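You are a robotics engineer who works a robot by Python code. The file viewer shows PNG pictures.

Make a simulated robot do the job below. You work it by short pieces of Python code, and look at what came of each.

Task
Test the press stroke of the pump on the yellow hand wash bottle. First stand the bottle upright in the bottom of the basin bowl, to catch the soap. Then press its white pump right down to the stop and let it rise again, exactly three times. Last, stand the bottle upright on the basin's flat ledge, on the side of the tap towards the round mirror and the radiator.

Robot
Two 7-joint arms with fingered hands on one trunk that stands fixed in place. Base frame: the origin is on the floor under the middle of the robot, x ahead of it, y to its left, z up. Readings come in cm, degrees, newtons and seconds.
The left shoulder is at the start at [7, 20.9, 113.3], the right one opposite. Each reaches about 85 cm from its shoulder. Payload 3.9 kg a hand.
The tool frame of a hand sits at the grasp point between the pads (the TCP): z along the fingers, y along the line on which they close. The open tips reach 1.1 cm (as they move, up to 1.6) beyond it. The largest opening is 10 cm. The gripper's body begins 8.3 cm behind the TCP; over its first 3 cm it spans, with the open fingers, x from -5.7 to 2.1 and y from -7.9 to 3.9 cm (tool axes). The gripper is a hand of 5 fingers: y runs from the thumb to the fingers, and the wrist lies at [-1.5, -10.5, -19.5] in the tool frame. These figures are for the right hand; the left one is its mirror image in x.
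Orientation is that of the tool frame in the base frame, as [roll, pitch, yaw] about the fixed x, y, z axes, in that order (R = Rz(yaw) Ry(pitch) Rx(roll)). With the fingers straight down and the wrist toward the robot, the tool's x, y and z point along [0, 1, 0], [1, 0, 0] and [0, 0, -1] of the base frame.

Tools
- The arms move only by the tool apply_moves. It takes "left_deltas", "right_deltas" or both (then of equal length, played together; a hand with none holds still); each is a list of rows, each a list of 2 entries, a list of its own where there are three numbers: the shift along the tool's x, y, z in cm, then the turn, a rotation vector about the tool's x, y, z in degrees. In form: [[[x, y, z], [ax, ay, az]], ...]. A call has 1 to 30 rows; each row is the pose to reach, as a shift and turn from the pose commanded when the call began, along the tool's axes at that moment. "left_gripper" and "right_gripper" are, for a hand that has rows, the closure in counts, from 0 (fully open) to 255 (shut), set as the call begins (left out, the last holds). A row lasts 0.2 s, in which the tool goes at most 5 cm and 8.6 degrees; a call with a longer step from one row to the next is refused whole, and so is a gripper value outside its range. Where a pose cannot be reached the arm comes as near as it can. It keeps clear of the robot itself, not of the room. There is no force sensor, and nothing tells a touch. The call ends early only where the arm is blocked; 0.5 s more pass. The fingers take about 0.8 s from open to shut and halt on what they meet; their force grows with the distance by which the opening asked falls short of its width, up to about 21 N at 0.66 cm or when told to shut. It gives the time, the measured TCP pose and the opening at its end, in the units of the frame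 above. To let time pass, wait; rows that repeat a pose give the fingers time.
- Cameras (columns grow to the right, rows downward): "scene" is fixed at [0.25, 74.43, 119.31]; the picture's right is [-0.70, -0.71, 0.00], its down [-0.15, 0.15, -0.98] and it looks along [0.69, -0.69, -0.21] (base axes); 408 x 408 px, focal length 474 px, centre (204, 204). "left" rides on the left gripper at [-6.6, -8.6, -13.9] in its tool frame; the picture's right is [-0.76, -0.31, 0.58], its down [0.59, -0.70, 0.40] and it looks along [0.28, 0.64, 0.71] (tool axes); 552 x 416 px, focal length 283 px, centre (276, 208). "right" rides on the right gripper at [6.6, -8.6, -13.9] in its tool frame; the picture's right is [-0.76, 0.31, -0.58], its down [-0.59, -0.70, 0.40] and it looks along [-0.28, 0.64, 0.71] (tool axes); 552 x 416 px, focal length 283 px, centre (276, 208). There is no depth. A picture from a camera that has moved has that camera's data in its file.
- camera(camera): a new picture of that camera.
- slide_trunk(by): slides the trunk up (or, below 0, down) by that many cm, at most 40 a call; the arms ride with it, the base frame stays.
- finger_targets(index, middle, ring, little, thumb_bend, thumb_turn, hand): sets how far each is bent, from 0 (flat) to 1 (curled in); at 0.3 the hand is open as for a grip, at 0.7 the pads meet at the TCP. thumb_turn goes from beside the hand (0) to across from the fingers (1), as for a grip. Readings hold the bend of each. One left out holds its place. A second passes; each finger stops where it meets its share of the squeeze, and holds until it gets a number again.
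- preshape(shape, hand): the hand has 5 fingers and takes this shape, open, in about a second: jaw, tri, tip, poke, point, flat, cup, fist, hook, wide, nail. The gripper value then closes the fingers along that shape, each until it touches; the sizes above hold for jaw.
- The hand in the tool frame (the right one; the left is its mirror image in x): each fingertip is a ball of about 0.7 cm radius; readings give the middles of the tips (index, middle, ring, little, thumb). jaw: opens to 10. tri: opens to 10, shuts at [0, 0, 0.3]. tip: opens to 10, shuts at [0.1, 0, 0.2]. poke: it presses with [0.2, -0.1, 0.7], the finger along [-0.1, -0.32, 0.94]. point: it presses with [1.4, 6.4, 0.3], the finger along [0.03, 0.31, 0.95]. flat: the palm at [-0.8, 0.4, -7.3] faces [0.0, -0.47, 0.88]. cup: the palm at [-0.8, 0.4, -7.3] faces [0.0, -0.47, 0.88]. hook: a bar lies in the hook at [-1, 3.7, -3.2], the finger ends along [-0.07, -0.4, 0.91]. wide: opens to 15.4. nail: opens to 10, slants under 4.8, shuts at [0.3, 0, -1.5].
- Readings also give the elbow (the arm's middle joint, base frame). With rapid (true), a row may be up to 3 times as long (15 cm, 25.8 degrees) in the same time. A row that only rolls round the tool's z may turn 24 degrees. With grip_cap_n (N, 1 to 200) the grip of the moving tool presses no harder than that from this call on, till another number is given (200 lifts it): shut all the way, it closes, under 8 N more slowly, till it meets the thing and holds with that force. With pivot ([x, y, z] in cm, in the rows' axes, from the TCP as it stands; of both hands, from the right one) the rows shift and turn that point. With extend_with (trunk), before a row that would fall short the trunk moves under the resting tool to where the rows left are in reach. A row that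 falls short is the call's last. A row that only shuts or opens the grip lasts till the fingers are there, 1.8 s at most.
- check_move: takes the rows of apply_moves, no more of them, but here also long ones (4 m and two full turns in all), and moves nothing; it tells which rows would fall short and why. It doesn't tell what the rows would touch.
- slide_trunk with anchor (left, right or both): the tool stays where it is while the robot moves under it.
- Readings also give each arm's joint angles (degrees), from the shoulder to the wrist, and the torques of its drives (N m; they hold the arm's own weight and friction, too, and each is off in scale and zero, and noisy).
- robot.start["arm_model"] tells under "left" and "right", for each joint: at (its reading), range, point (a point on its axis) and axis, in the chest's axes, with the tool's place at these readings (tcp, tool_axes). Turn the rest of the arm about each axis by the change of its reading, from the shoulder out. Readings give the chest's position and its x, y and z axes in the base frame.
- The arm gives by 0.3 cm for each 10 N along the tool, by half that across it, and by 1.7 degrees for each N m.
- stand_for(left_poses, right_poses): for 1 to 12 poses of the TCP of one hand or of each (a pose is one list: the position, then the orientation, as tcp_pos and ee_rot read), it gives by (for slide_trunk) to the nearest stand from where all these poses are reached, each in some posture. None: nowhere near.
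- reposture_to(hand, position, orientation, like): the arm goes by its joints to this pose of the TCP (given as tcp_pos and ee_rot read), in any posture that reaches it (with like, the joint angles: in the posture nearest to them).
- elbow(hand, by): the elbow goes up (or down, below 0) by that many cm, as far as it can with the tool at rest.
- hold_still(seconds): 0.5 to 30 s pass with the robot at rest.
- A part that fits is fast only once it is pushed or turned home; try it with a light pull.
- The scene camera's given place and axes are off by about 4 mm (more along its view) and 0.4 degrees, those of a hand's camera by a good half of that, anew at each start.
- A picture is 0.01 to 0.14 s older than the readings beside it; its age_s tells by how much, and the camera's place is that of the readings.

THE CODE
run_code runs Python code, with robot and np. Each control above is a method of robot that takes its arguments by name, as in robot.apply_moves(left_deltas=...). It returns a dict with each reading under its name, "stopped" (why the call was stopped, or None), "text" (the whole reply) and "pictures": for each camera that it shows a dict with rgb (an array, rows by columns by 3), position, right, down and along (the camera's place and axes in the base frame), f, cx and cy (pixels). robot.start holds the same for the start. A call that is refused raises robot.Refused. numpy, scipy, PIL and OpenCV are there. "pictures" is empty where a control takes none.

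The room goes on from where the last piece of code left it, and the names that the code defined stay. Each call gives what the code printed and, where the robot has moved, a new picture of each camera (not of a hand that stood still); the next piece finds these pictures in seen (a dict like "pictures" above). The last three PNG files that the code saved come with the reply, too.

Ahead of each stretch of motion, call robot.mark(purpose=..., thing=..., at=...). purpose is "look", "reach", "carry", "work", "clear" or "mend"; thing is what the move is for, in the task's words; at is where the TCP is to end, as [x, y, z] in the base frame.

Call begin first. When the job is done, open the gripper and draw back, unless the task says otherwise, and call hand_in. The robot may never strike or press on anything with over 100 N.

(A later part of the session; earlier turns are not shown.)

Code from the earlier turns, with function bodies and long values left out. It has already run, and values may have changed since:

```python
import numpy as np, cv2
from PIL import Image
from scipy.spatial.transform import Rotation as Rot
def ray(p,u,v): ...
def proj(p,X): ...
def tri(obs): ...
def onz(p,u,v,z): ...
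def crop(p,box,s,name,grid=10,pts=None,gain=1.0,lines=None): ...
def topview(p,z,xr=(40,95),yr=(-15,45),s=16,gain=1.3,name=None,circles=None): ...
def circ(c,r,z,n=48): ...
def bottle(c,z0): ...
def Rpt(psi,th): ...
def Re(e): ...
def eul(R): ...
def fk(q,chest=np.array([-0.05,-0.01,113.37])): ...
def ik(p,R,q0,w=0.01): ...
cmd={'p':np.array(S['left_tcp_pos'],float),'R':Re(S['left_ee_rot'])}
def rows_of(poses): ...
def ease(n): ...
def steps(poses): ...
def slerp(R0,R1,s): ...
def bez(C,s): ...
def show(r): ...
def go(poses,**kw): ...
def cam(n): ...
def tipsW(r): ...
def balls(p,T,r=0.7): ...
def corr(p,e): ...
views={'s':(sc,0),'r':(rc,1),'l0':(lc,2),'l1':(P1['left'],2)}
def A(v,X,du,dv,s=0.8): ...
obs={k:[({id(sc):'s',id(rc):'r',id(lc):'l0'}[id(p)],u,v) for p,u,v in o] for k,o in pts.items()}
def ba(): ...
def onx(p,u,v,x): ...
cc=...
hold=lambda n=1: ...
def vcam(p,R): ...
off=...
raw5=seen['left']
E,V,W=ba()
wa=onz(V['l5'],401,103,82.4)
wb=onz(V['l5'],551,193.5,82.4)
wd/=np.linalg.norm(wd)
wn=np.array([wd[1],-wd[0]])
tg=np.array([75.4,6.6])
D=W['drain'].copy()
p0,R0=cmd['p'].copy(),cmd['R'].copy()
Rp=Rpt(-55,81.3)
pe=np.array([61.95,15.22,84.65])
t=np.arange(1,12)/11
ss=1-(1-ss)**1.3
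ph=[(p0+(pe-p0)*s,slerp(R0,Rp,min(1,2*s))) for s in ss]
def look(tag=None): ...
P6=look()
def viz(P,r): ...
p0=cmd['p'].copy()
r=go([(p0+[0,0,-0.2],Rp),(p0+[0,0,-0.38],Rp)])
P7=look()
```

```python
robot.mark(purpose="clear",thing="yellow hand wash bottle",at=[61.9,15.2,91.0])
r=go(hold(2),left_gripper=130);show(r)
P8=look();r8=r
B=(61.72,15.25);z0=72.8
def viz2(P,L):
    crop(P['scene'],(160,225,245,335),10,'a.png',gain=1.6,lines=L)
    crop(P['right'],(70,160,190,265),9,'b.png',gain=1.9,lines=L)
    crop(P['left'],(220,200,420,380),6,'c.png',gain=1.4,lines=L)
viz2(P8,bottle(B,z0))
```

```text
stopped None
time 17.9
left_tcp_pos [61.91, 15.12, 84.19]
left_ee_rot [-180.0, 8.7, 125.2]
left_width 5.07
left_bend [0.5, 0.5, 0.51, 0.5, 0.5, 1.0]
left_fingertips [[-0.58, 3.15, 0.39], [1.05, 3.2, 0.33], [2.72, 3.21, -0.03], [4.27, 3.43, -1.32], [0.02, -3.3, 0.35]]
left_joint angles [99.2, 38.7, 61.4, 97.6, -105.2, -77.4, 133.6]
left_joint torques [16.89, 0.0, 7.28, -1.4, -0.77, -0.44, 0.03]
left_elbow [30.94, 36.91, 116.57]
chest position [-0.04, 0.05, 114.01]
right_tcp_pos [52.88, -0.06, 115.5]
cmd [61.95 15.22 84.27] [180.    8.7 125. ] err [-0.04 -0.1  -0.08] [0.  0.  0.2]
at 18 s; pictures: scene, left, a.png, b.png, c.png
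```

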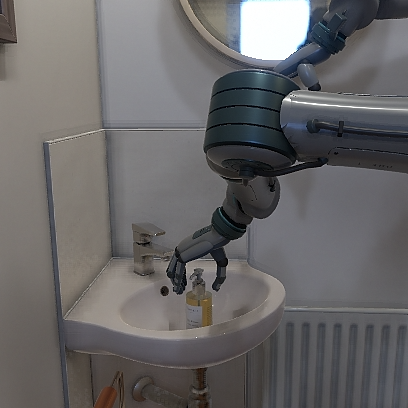

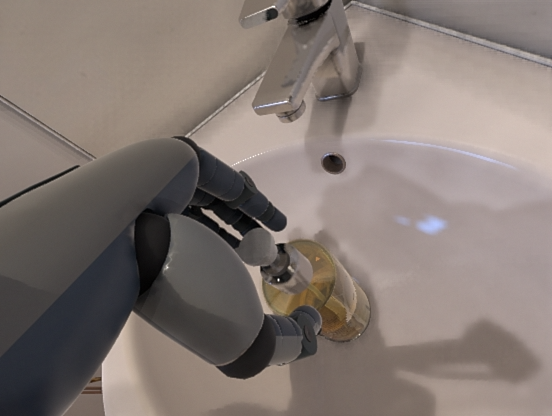

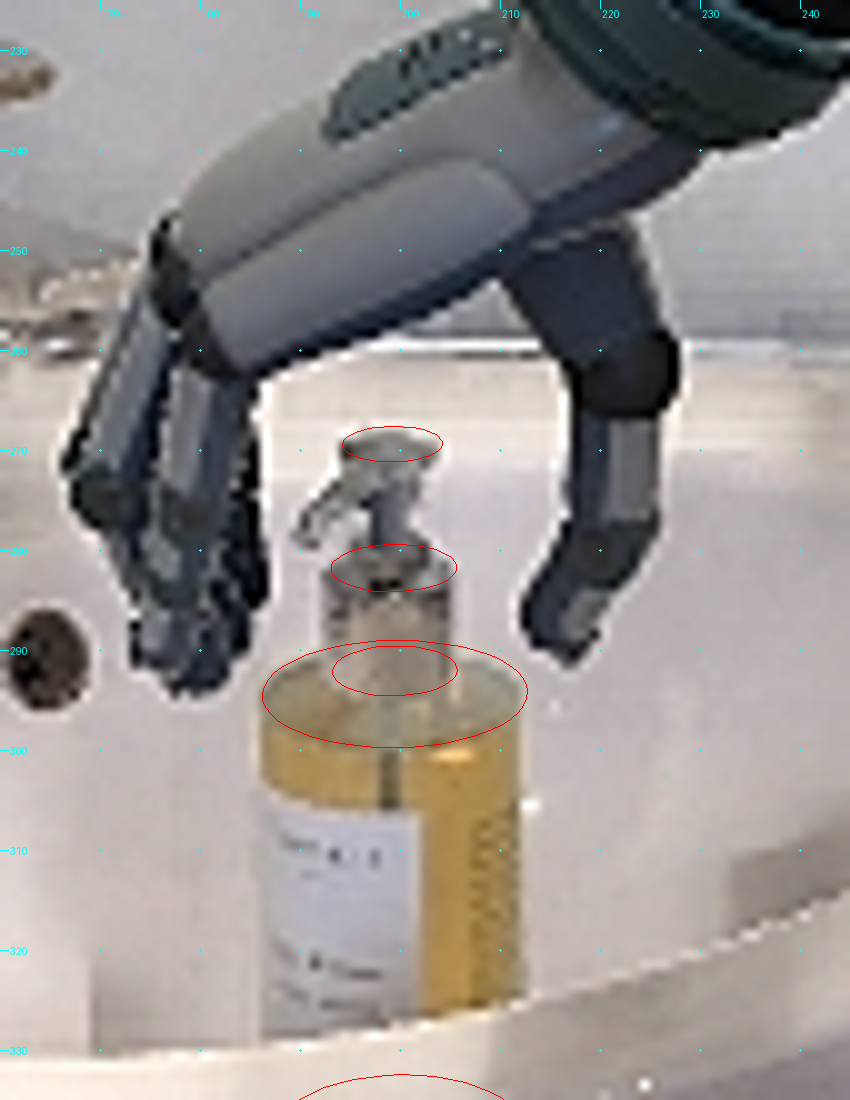

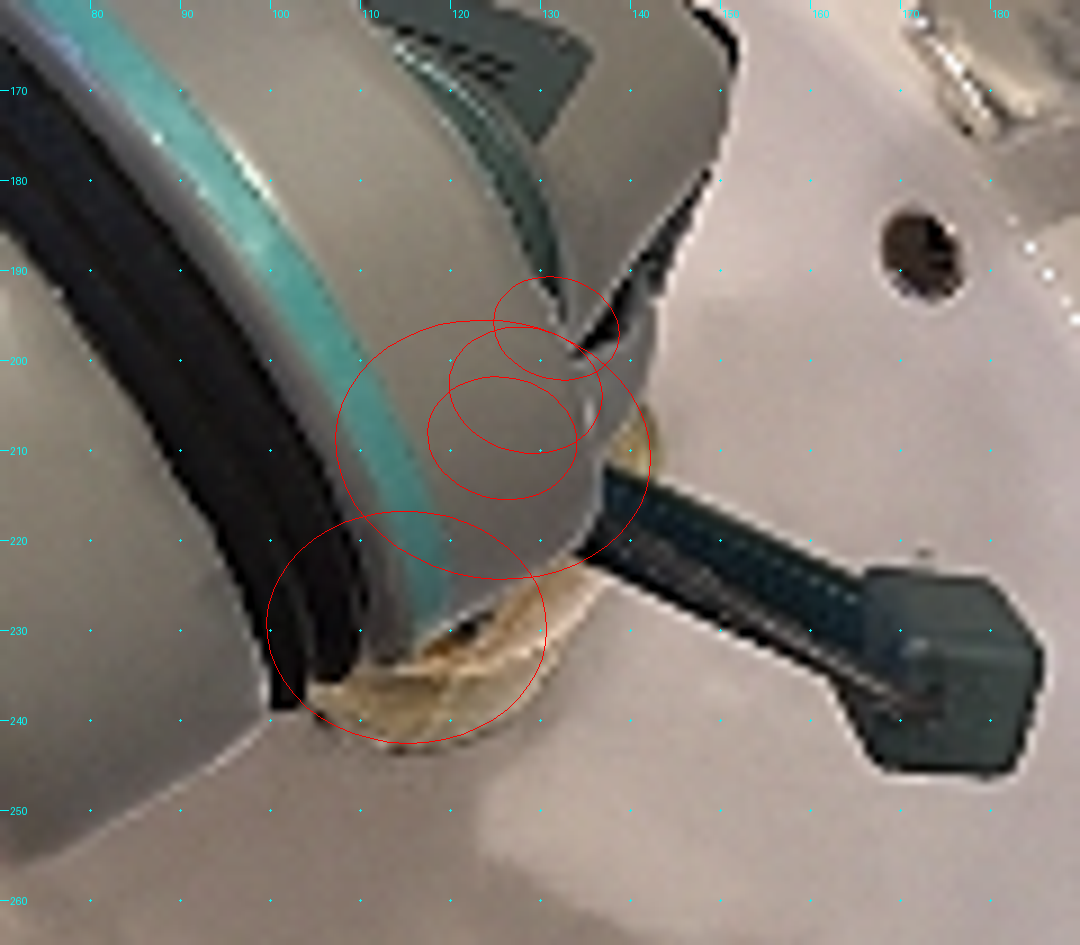

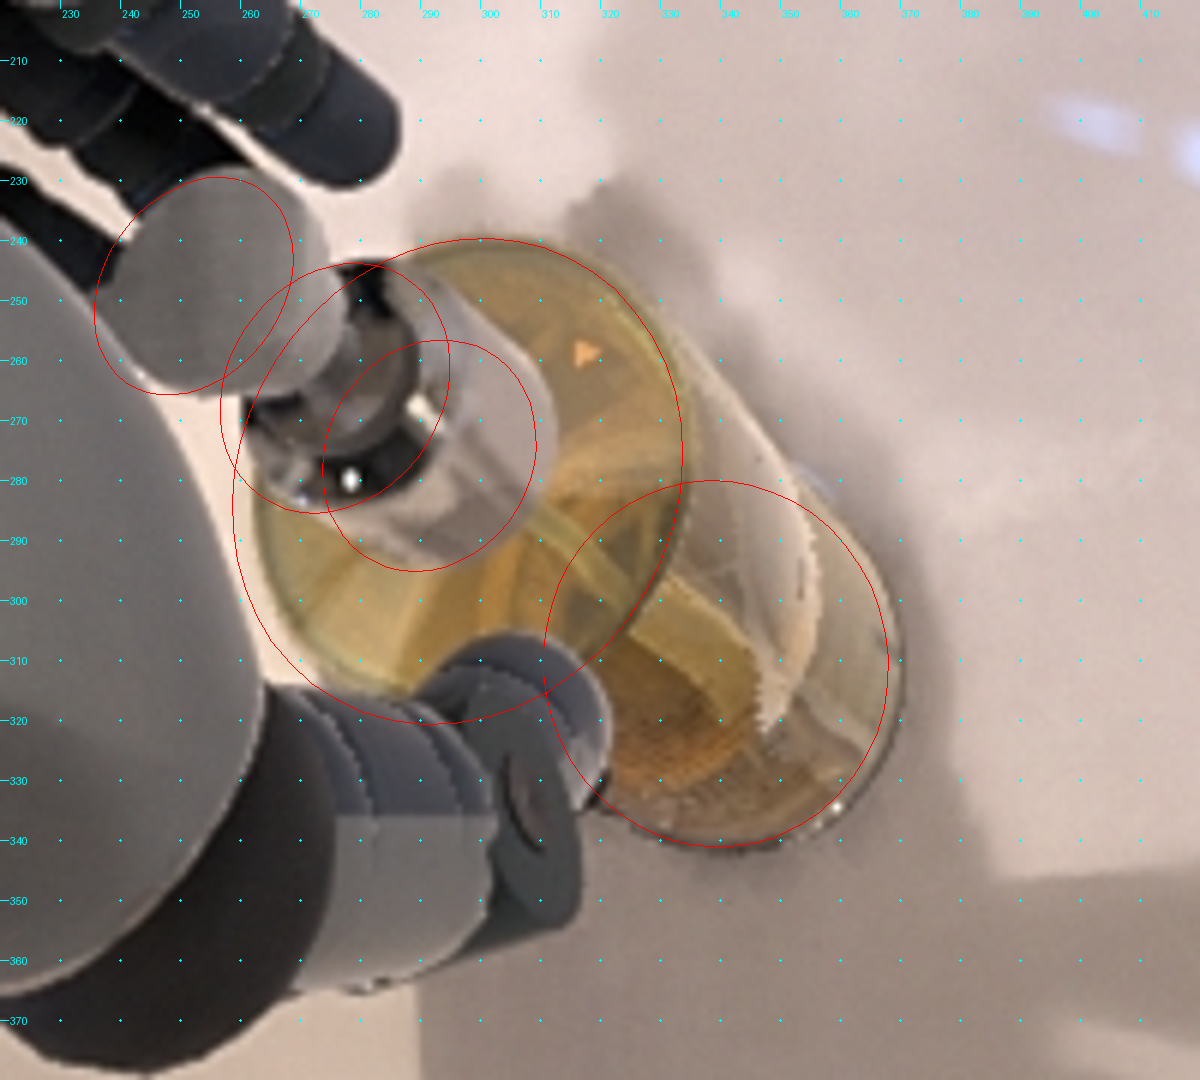

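```python
H,e=tri([(P8['scene'],199.0,269.6),(P8['left'],254.6,246.8)]);print('head',H,e)
fd=np.array([0.1,-0.32,0.94]);fd/=np.linalg.norm(fd)
def align(R,fd):
    a=R@fd;b=np.array([0,0,-1.]);ax=np.cross(a,b);return Rot.from_rotvec(ax/np.linalg.norm(ax)*np.arccos(a@b)).as_matrix()@R
Rk=align(Rpt(-62,84),fd);print(eul(Rk))
tipc=np.array([-0.2,-0.1,0.7])
Hh=np.array([61.83,15.24,87.4])
pk=Hh+[0,0,2.3]-Rk@tipc;print(pk)
p0,R0=cmd['p'].copy(),cmd['R'].copy()
ph=[]
for s in ease(8):
    u=np.clip((s-0.3)/0.7,0,1)
    ph.append((np.r_[p0[:2]+(pk[:2]-p0[:2])*u,p0[2]+(pk[2]-p0[2])*(1-(1-s)**1.5)],slerp(R0,Rk,u)))
print(steps(ph))
Tt=np.array(r8['left_fingertips'])
for p,R in ph:
    X=p+Tt@R.T;print(np.round(np.linalg.norm(X[:,:2]-Hh[:2],axis=1),1),np.round(X[:,2],1))
ck=robot.check_move(left_deltas=rows_of(ph))['text'];print(ck)
if 'every row is in reach' in ck:
    robot.mark(purpose="reach",thing="white pump",at=[float(a) for a in np.round(pk-[0,0,2.3],1)])
    r=go(ph);show(r)
    r=robot.preshape(shape='poke',hand='left');show(r);print(np.round(tipsW(r),2))
    P9=look();r9=r
    L=bottle(Hh[:2],72.8)+balls(P9['scene'],tipsW(r)[:1])
    crop(P9['scene'],(160,215,255,325),10,'a.png',gain=1.6,lines=L)
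    crop(P9['right'],(70,140,200,265),8,'b.png',gain=1.9,lines=L)
    crop(P9['left'],(200,170,420,380),5,'c.png',gain=1.4,lines=bottle(Hh[:2],72.8)+balls(P9['left'],tipsW(r)[:1]))
```

```text
head [61.81460036 15.19954347 87.29901812] [array([0.1, 0.1]), array([-0.3, -0.6])]
[161.20011484   5.75072215 116.0582814 ]
[61.59438741 15.42380396 90.37134403]
(np.float64(1.3), np.float64(5.24))
[3.3 3.4 4.2 5.6 3.2] [84.4 84.2 84.3 85.3 84.3]
[3.3 3.4 4.2 5.6 3.2] [85.3 85.2 85.3 86.3 85.3]
[3.3 3.4 4.2 5.6 3.2] [86.6 86.5 86.6 87.6 86.5]
[3.3 3.4 4.2 5.6 3.2] [88.2 88.  88.2 89.2 87.6]
[3.2 3.4 4.3 5.6 3.2] [89.5 89.4 89.5 90.6 88.4]
[3.1 3.4 4.3 5.5 3.2] [90.5 90.4 90.5 91.6 88.8]
[3.  3.3 4.2 5.5 3.2] [91.  90.9 91.  92.2 89. ]
[3.  3.3 4.2 5.5 3.1] [91.1 91.  91.2 92.3 89. ]
every row is in reach
left fingertips at the last pose, as now bent (base frame): [[64.6, 16.3, 91.1], [63.9, 17.8, 90.9], [63.0, 19.3, 91.1], [62.1, 20.6, 92.2], [58.9, 13.9, 89.0]]
stopped None
time 20.0
left_tcp_pos [61.56, 15.19, 90.4]
left_ee_rot [161.0, 5.9, 116.1]
left_width 4.97
left_bend [0.5, 0.5, 0.5, 0.5, 0.5, 1.0]
left_fingertips [[-0.6, 3.09, 0.36], [1.05, 3.2, 0.33], [2.72, 3.21, -0.03], [4.27, 3.43, -1.32], [0.02, -3.3, 0.35]]
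left_joint angles [106.8, 40.3, 57.5, 110.3, -117.8, -89.1, 142.5]
left_joint torques [15.23, -0.57, 7.02, -1.8, -1.1, -0.89, 0.05]
left_elbow [30.09, 37.72, 118.98]
chest position [-0.03, 0.03, 113.44]
right_tcp_pos [52.87, -0.06, 115.51]
cmd [61.59 15.42 90.37] [161.2   5.8 116.1] err [-0.03 -0.23  0.03] [-0.05 -0.24  0.06]
stopped None
time 21.6
left_tcp_pos [61.55, 15.18, 90.38]
left_ee_rot [161.2, 5.8, 116.2]
left_width 0.0
left_bend [0.7, 0.88, 0.91, 0.9, 1.0, 0.94]
left_fingertips [[-0.21, 0.71, 0.19], [0.9, -0.99, -2.74], [2.36, -1.6, -3.63], [3.81, -1.33, -3.87], [-1.1, 0.04, -3.61]]
left_joint angles [106.7, 40.3, 57.5, 110.3, -117.8, -89.1, 142.5]
left_joint torques [15.77, 0.07, 7.21, -1.61, -0.9, -0.76, 0.01]
left_elbow [30.09, 37.72, 118.98]
chest position [-0.03, 0.02, 113.44]
right_tcp_pos [52.87, -0.07, 115.51]
cmd [61.59 15.42 90.37] [161.2   5.8 116.1] err [-0.04 -0.24  0.01] [-0.04 -0.02  0.14]
[[62.3  15.32 90.45]
 [59.42 15.39 92.55]
 [57.97 16.37 93.05]
 [57.48 17.77 93.21]
 [60.87 14.01 93.9 ]]
at 22 s; pictures: scene, left, a.png, b.png, c.png
```

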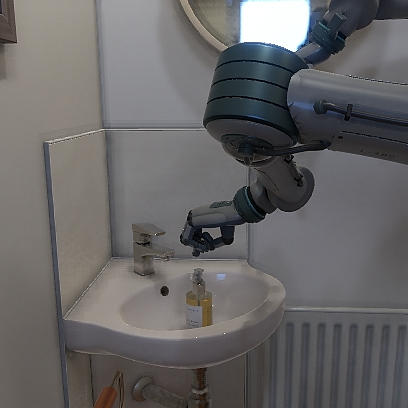

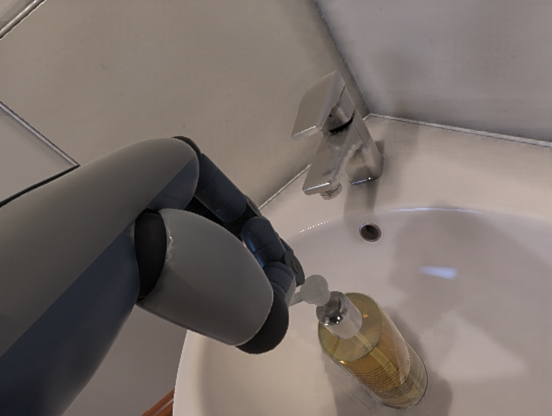

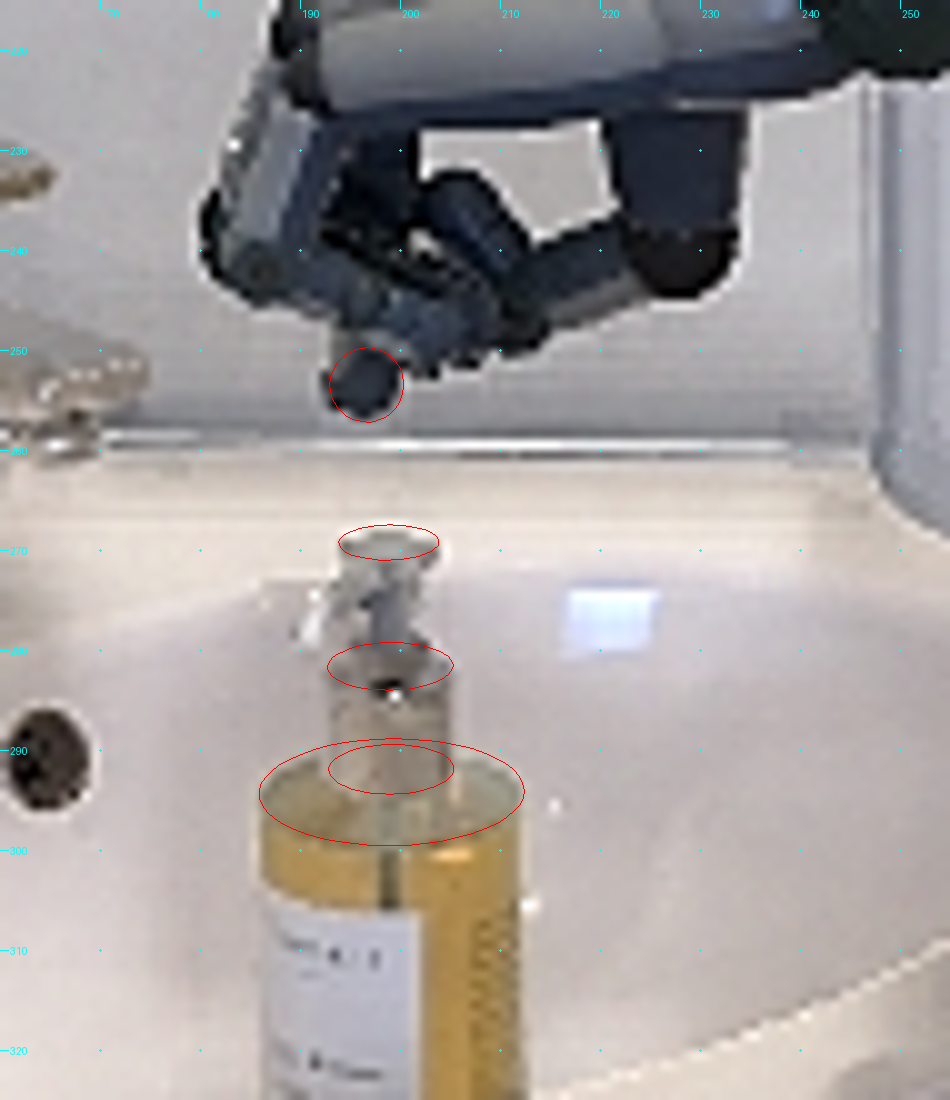

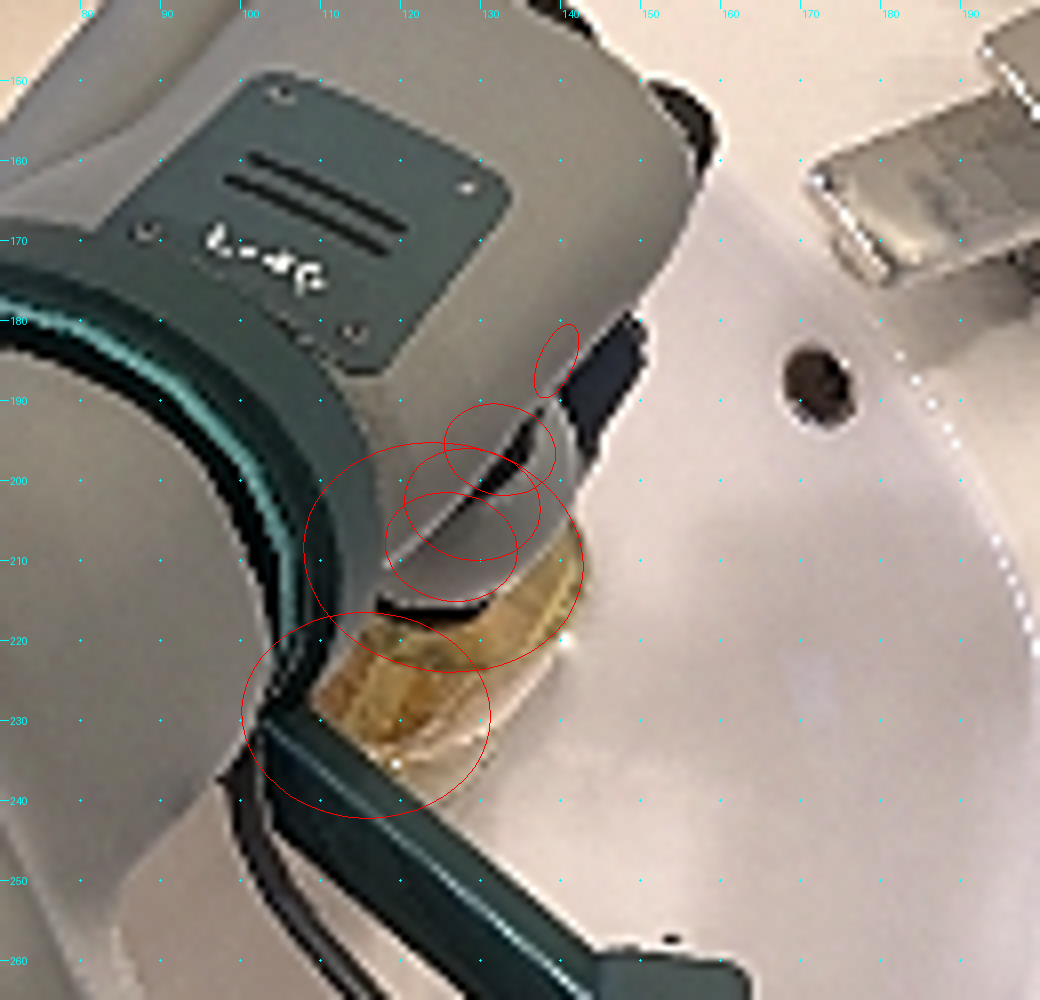

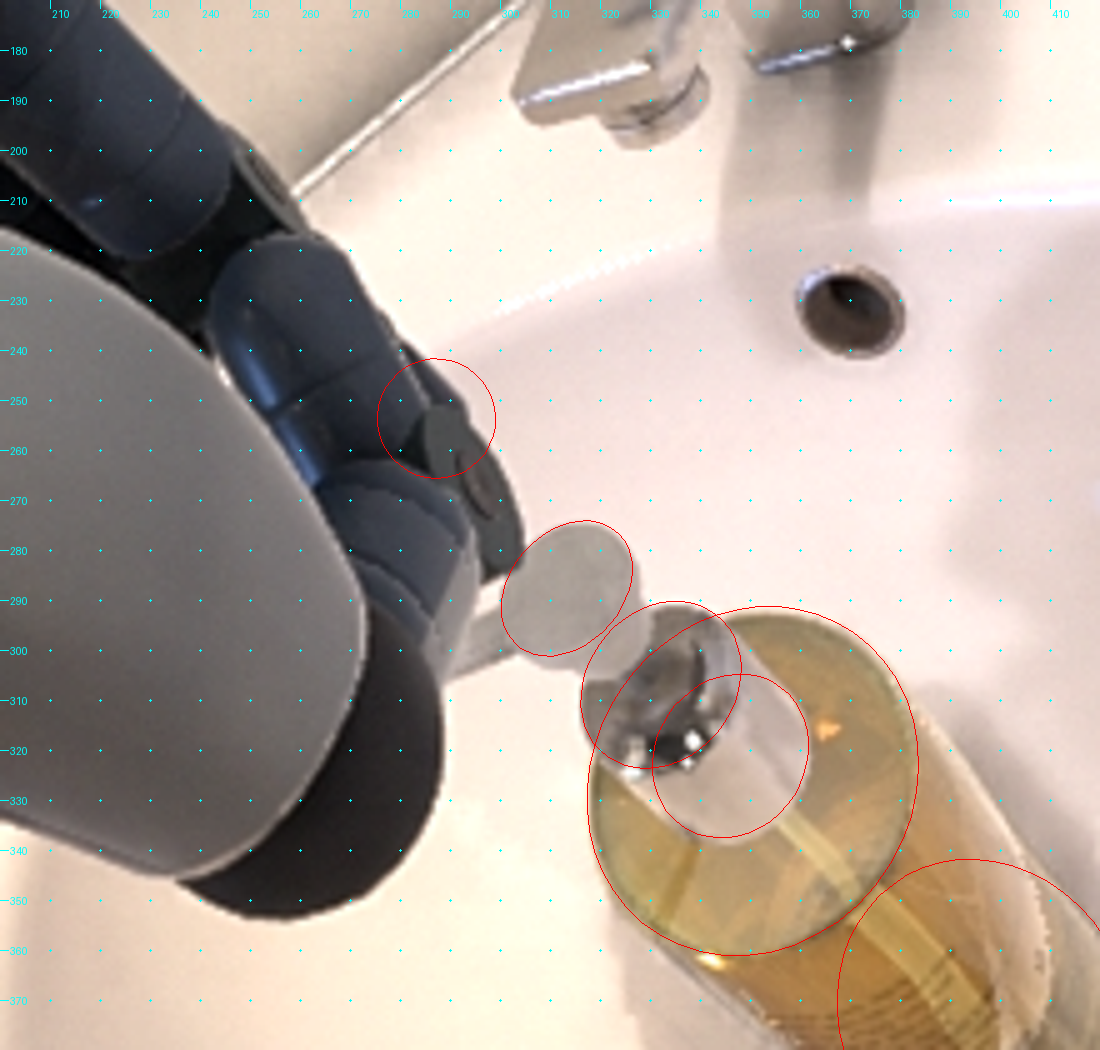

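```python
p0=cmd['p'].copy();up=np.array([61.12,15.28,88.3])
ph=[(np.r_[p0[:2]+(up[:2]-p0[:2])*min(1,1.5*s),p0[2]+(up[2]-p0[2])*s],Rk) for s in ease(4)]
r=go(ph);show(r);print(np.round(tipsW(r)[0],2))
PA=look();rA=r
def jac(q):
    J=[];a=fk(q)[0]
    for i in range(7):
        d=np.zeros(7);d[i]=0.01;J.append((fk(q+d)[0]-a)/np.radians(0.01)/100)
    return np.array(J)
def force(r,rb):
    J=jac(np.array(r['left_joint angles']));dt=np.array(r['left_joint torques'])-rb['left_joint torques']
    w=1/np.array([.5,.5,.4,.3,.12,.12,.1]);return np.round(np.linalg.lstsq(J*w[:,None],-dt*w,rcond=None)[0],1)
def viz3(Ps,rs):
    ims=[crop(P['scene'],(180,250,220,312),14,None,gain=1.6,grid=5) for P in Ps]
    im=Image.new('RGB',(sum(i.width for i in ims),ims[0].height));x=0
    for i in ims: im.paste(i,(x,0));x+=i.width
    im.save('a.png')
    ims=[crop(P['left'],(260,225,370,355),5,None,gain=1.5) for P in Ps]
    im=Image.new('RGB',(sum(i.width for i in ims),ims[0].height));x=0
    for i in ims: im.paste(i,(x,0));x+=i.width
    im.save('b.png')
viz3([P9,PA],[r9,rA])
```

```text
stopped None
time 22.9
left_tcp_pos [61.1, 15.21, 88.23]
left_ee_rot [161.2, 5.8, 116.2]
left_width 0.0
left_bend [0.72, 0.91, 0.93, 0.95, 1.0, 1.0]
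left_fingertips [[-0.34, 0.2, -0.04], [0.95, -1.23, -3.31], [2.46, -1.64, -4.11], [3.45, -1.58, -4.77], [-0.7, -0.34, -3.91]]
left_joint angles [104.2, 39.9, 57.0, 110.1, -120.3, -89.4, 144.6]
left_joint torques [15.12, -0.65, 6.9, -1.73, -1.06, -0.68, 0.05]
left_elbow [30.62, 37.53, 117.4]
chest position [-0.02, 0.07, 113.36]
right_tcp_pos [52.87, -0.06, 115.51]
cmd [61.12 15.28 88.3 ] [161.2   5.8 116.1] err [-0.02 -0.07 -0.07] [-0.04 -0.02  0.14]
[61.4  14.99 88.37]
at 23 s; pictures: scene, left, a.png, b.png
```

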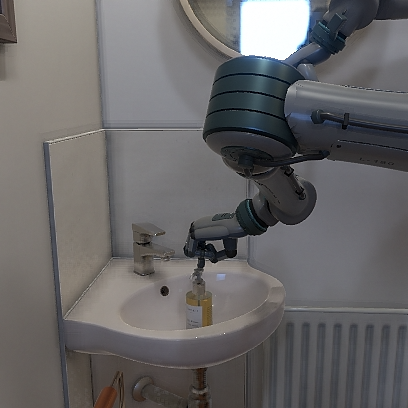

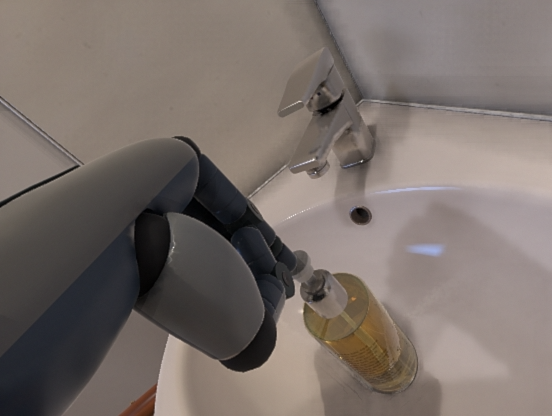

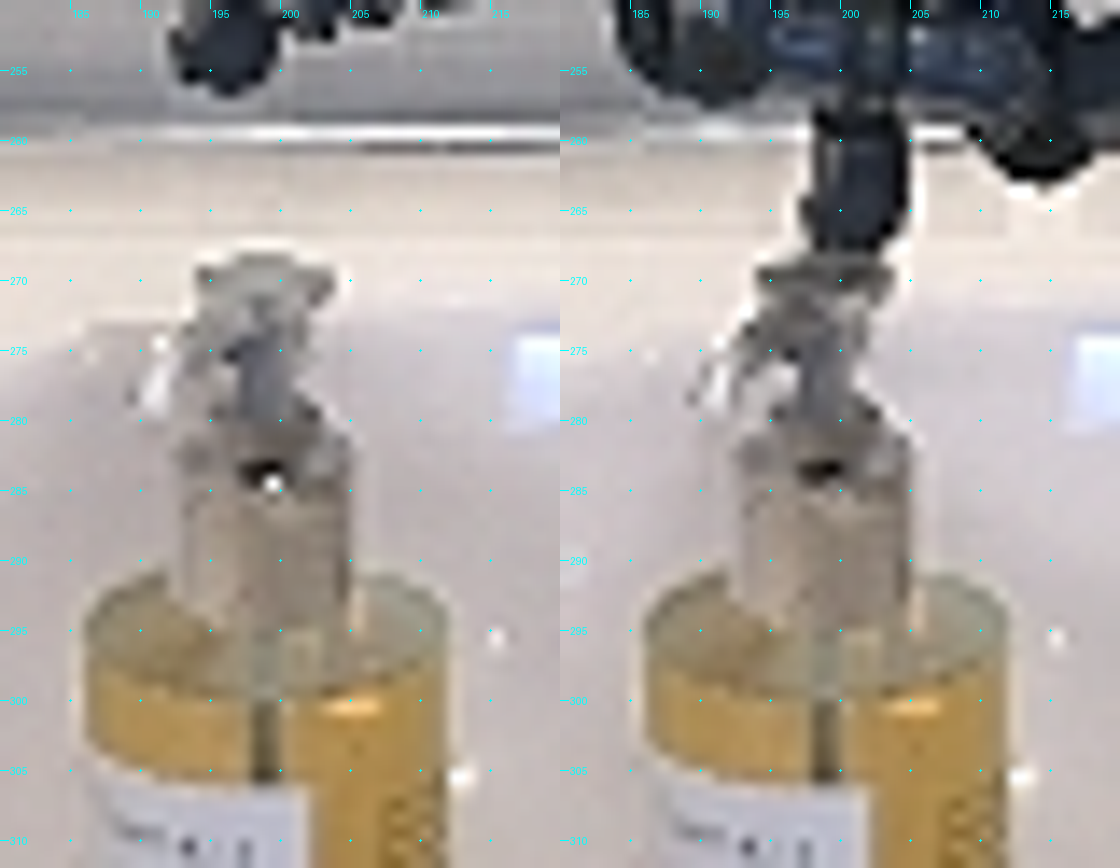

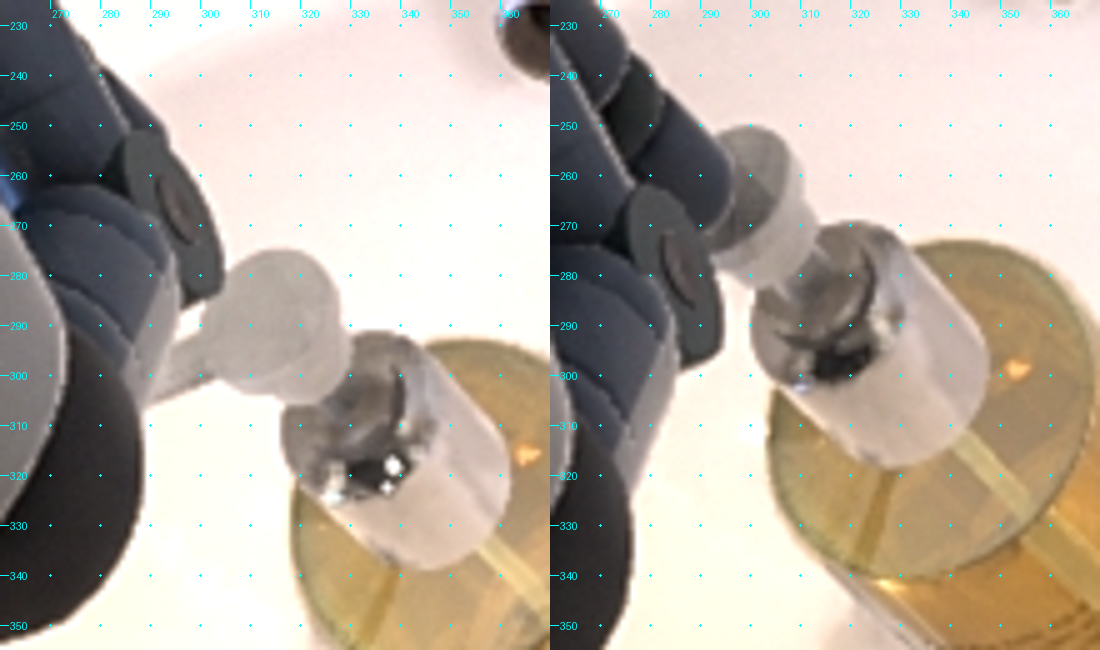

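```python
robot.mark(purpose="work",thing="white pump",at=[61.5,15.45,86.5])
xy=np.array([61.53,15.47])
Z=lambda zs:[(np.r_[xy,z],Rk) for z in zs]
r=go(Z([88.28,88.1,87.7,87.3,87.0]));show(r);print(np.round(tipsW(r)[0],2),force(r,rA))
PB=look();rB=r
viz3([PA,PB],None)
```

```text
stopped None
time 24.4
left_tcp_pos [61.55, 15.43, 87.57]
left_ee_rot [160.6, 5.9, 116.2]
left_width 0.0
left_bend [0.72, 0.91, 0.93, 0.95, 1.0, 1.0]
left_fingertips [[-0.34, 0.2, -0.04], [0.95, -1.23, -3.31], [2.46, -1.64, -4.11], [3.45, -1.58, -4.77], [-0.7, -0.34, -3.91]]
left_joint angles [103.4, 39.3, 56.4, 108.8, -121.9, -88.3, 145.0]
left_joint torques [11.03, -0.88, 4.06, -0.84, 0.07, 0.17, 0.0]
left_elbow [30.64, 37.07, 116.98]
chest position [-0.14, -0.07, 113.35]
right_tcp_pos [52.81, -0.08, 115.59]
cmd [61.53 15.47 87.  ] [161.2   5.8 116.1] err [ 0.02 -0.04  0.57] [ 0.13 -0.6   0.2 ]
[61.85 15.21 87.71] [-0.4  0.6  7.9]
at 25 s; pictures: scene, left, a.png, b.png
```

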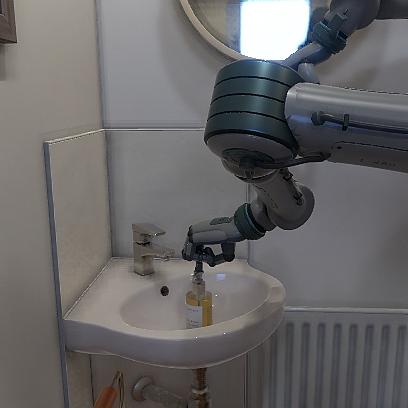

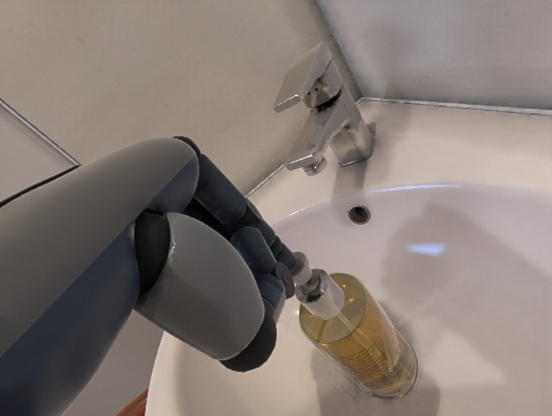

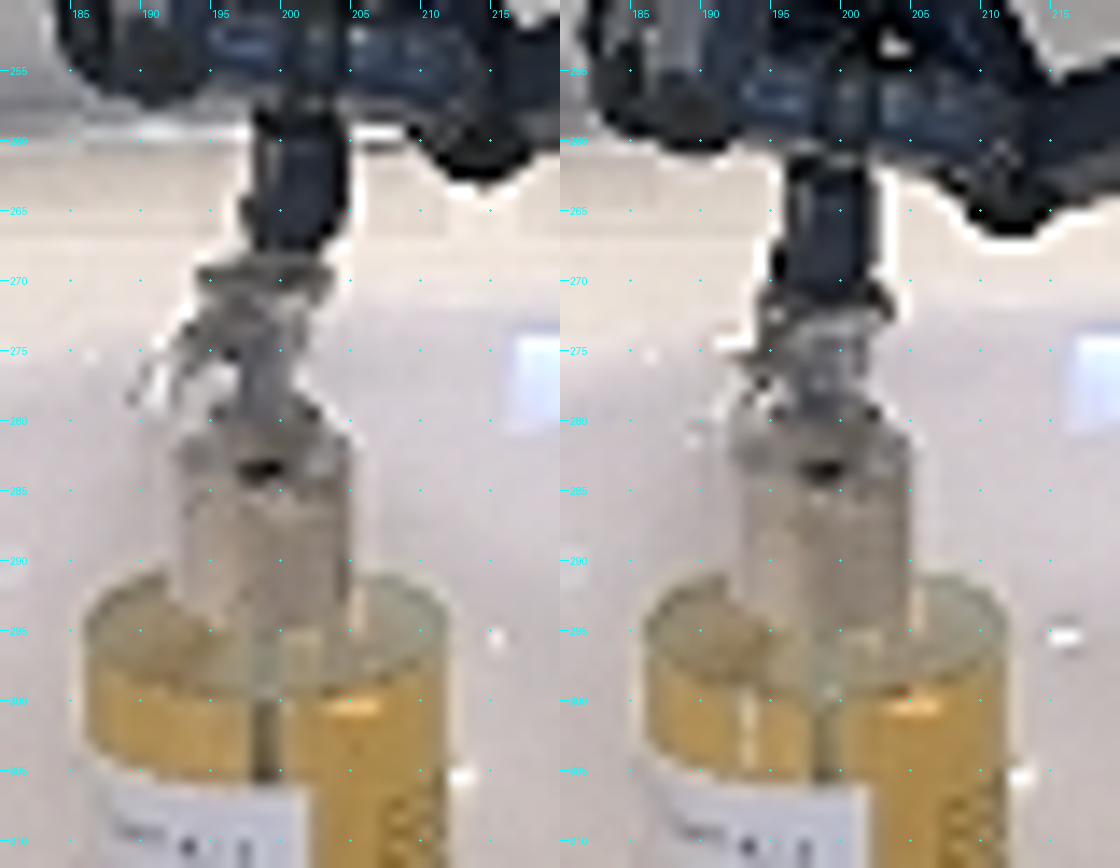

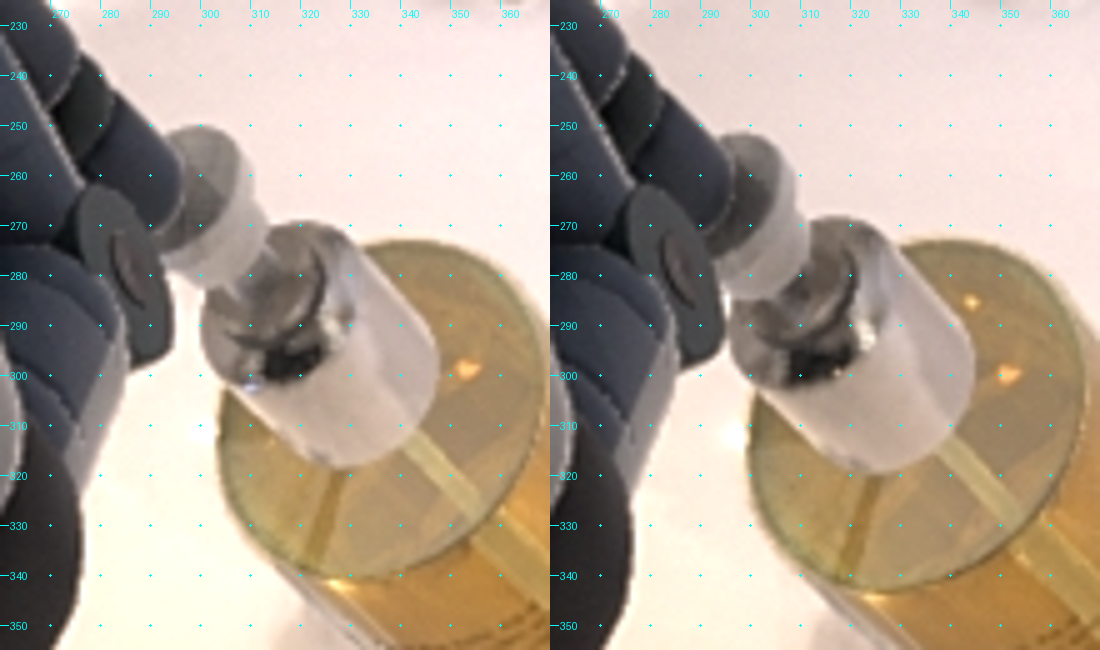

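```python
r=go(Z([86.65,86.25,85.9]));show(r);print(np.round(tipsW(r)[0],2),force(r,rA))
PC=look();rC=r
viz3([PA,PB,PC],None)
```

```text
stopped None
time 25.9
left_tcp_pos [61.63, 15.39, 86.99]
left_ee_rot [160.4, 6.1, 116.1]
left_width 0.0
left_bend [0.72, 0.91, 0.93, 0.95, 1.0, 1.0]
left_fingertips [[-0.34, 0.2, -0.04], [0.95, -1.23, -3.31], [2.46, -1.64, -4.11], [3.45, -1.58, -4.77], [-0.7, -0.34, -3.91]]
left_joint angles [102.6, 38.7, 56.0, 108.2, -123.0, -88.0, 145.9]
left_joint torques [7.22, -1.08, 1.55, -0.01, 1.22, 0.96, -0.06]
left_elbow [30.82, 37.18, 117.1]
chest position [-0.1, 0.04, 113.35]
right_tcp_pos [52.82, -0.11, 115.6]
cmd [61.53 15.47 85.9 ] [161.2   5.8 116.1] err [ 0.1  -0.08  1.09] [ 0.04 -0.87  0.12]
[61.93 15.17 87.13] [-0.1  1.1 15.1]
at 26 s; pictures: scene, left, a.png, b.png
```

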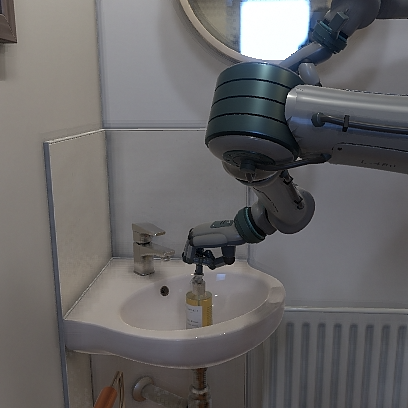

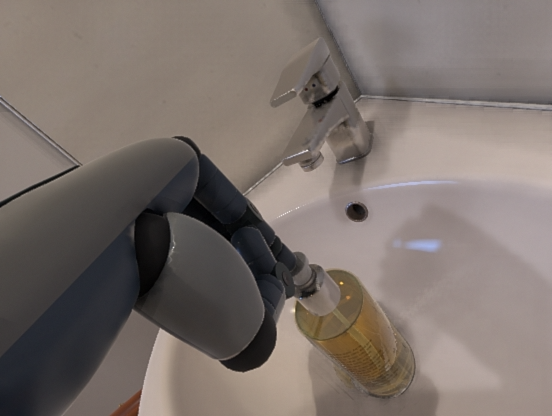

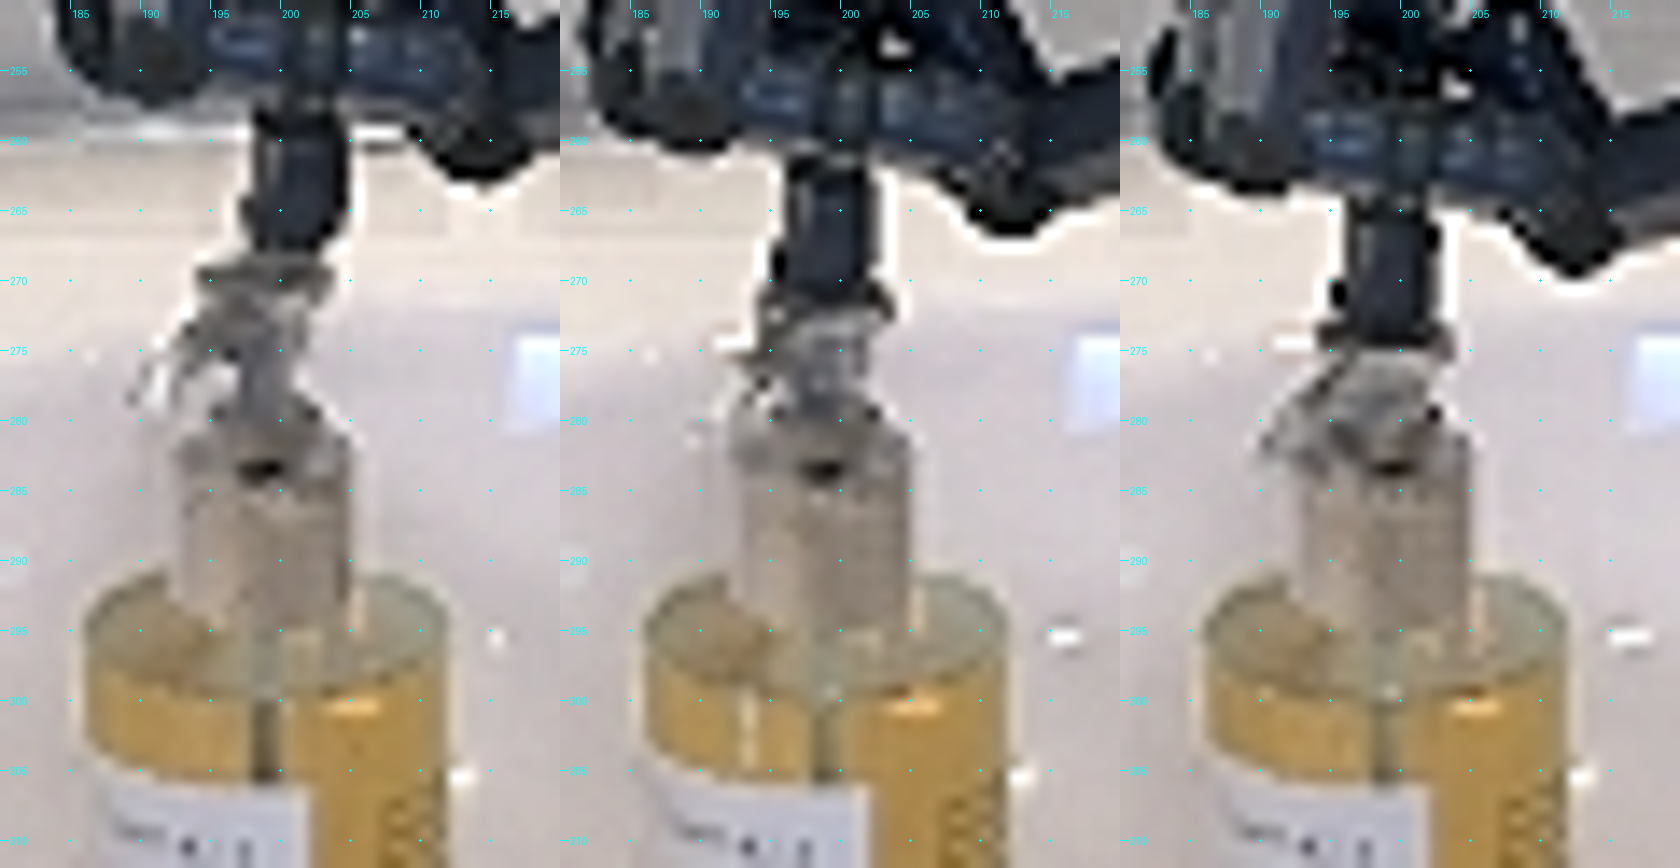

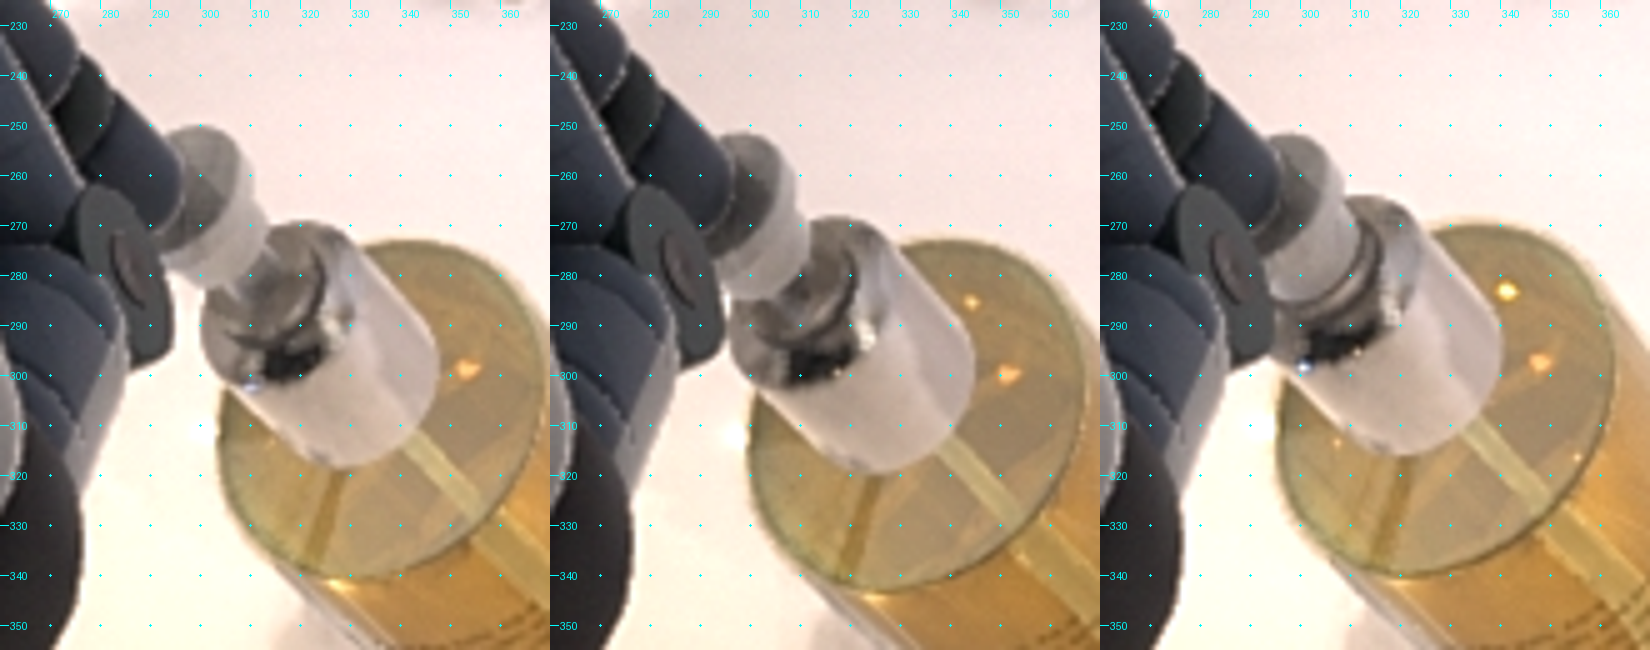

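```python
r=go(Z([85.55,85.2]));show(r);print(np.round(tipsW(r)[0],2),force(r,rA))
PD=look();rD=r
viz3([PA,PC,PD],None)
```

```text
stopped None
time 27.4
left_tcp_pos [61.62, 15.36, 86.99]
left_ee_rot [159.6, 6.3, 116.1]
left_width 0.0
left_bend [0.72, 0.91, 0.93, 0.95, 1.0, 1.0]
left_fingertips [[-0.29, 0.3, -0.04], [0.95, -1.23, -3.31], [2.46, -1.64, -4.11], [3.45, -1.58, -4.77], [-0.7, -0.34, -3.91]]
left_joint angles [102.3, 38.5, 55.8, 108.1, -123.8, -88.2, 146.6]
left_joint torques [2.89, -0.68, -2.24, 1.18, 2.6, 2.27, -0.24]
left_elbow [31.03, 36.82, 116.89]
chest position [-0.21, -0.18, 113.41]
right_tcp_pos [52.64, 0.0, 115.66]
cmd [61.53 15.47 85.2 ] [161.2   5.8 116.1] err [ 0.09 -0.11  1.79] [ 0.21 -1.67  0.21]
[61.98 15.23 87.16] [-0.8  2.  25.1]
at 28 s; pictures: scene, a.png, b.png
```

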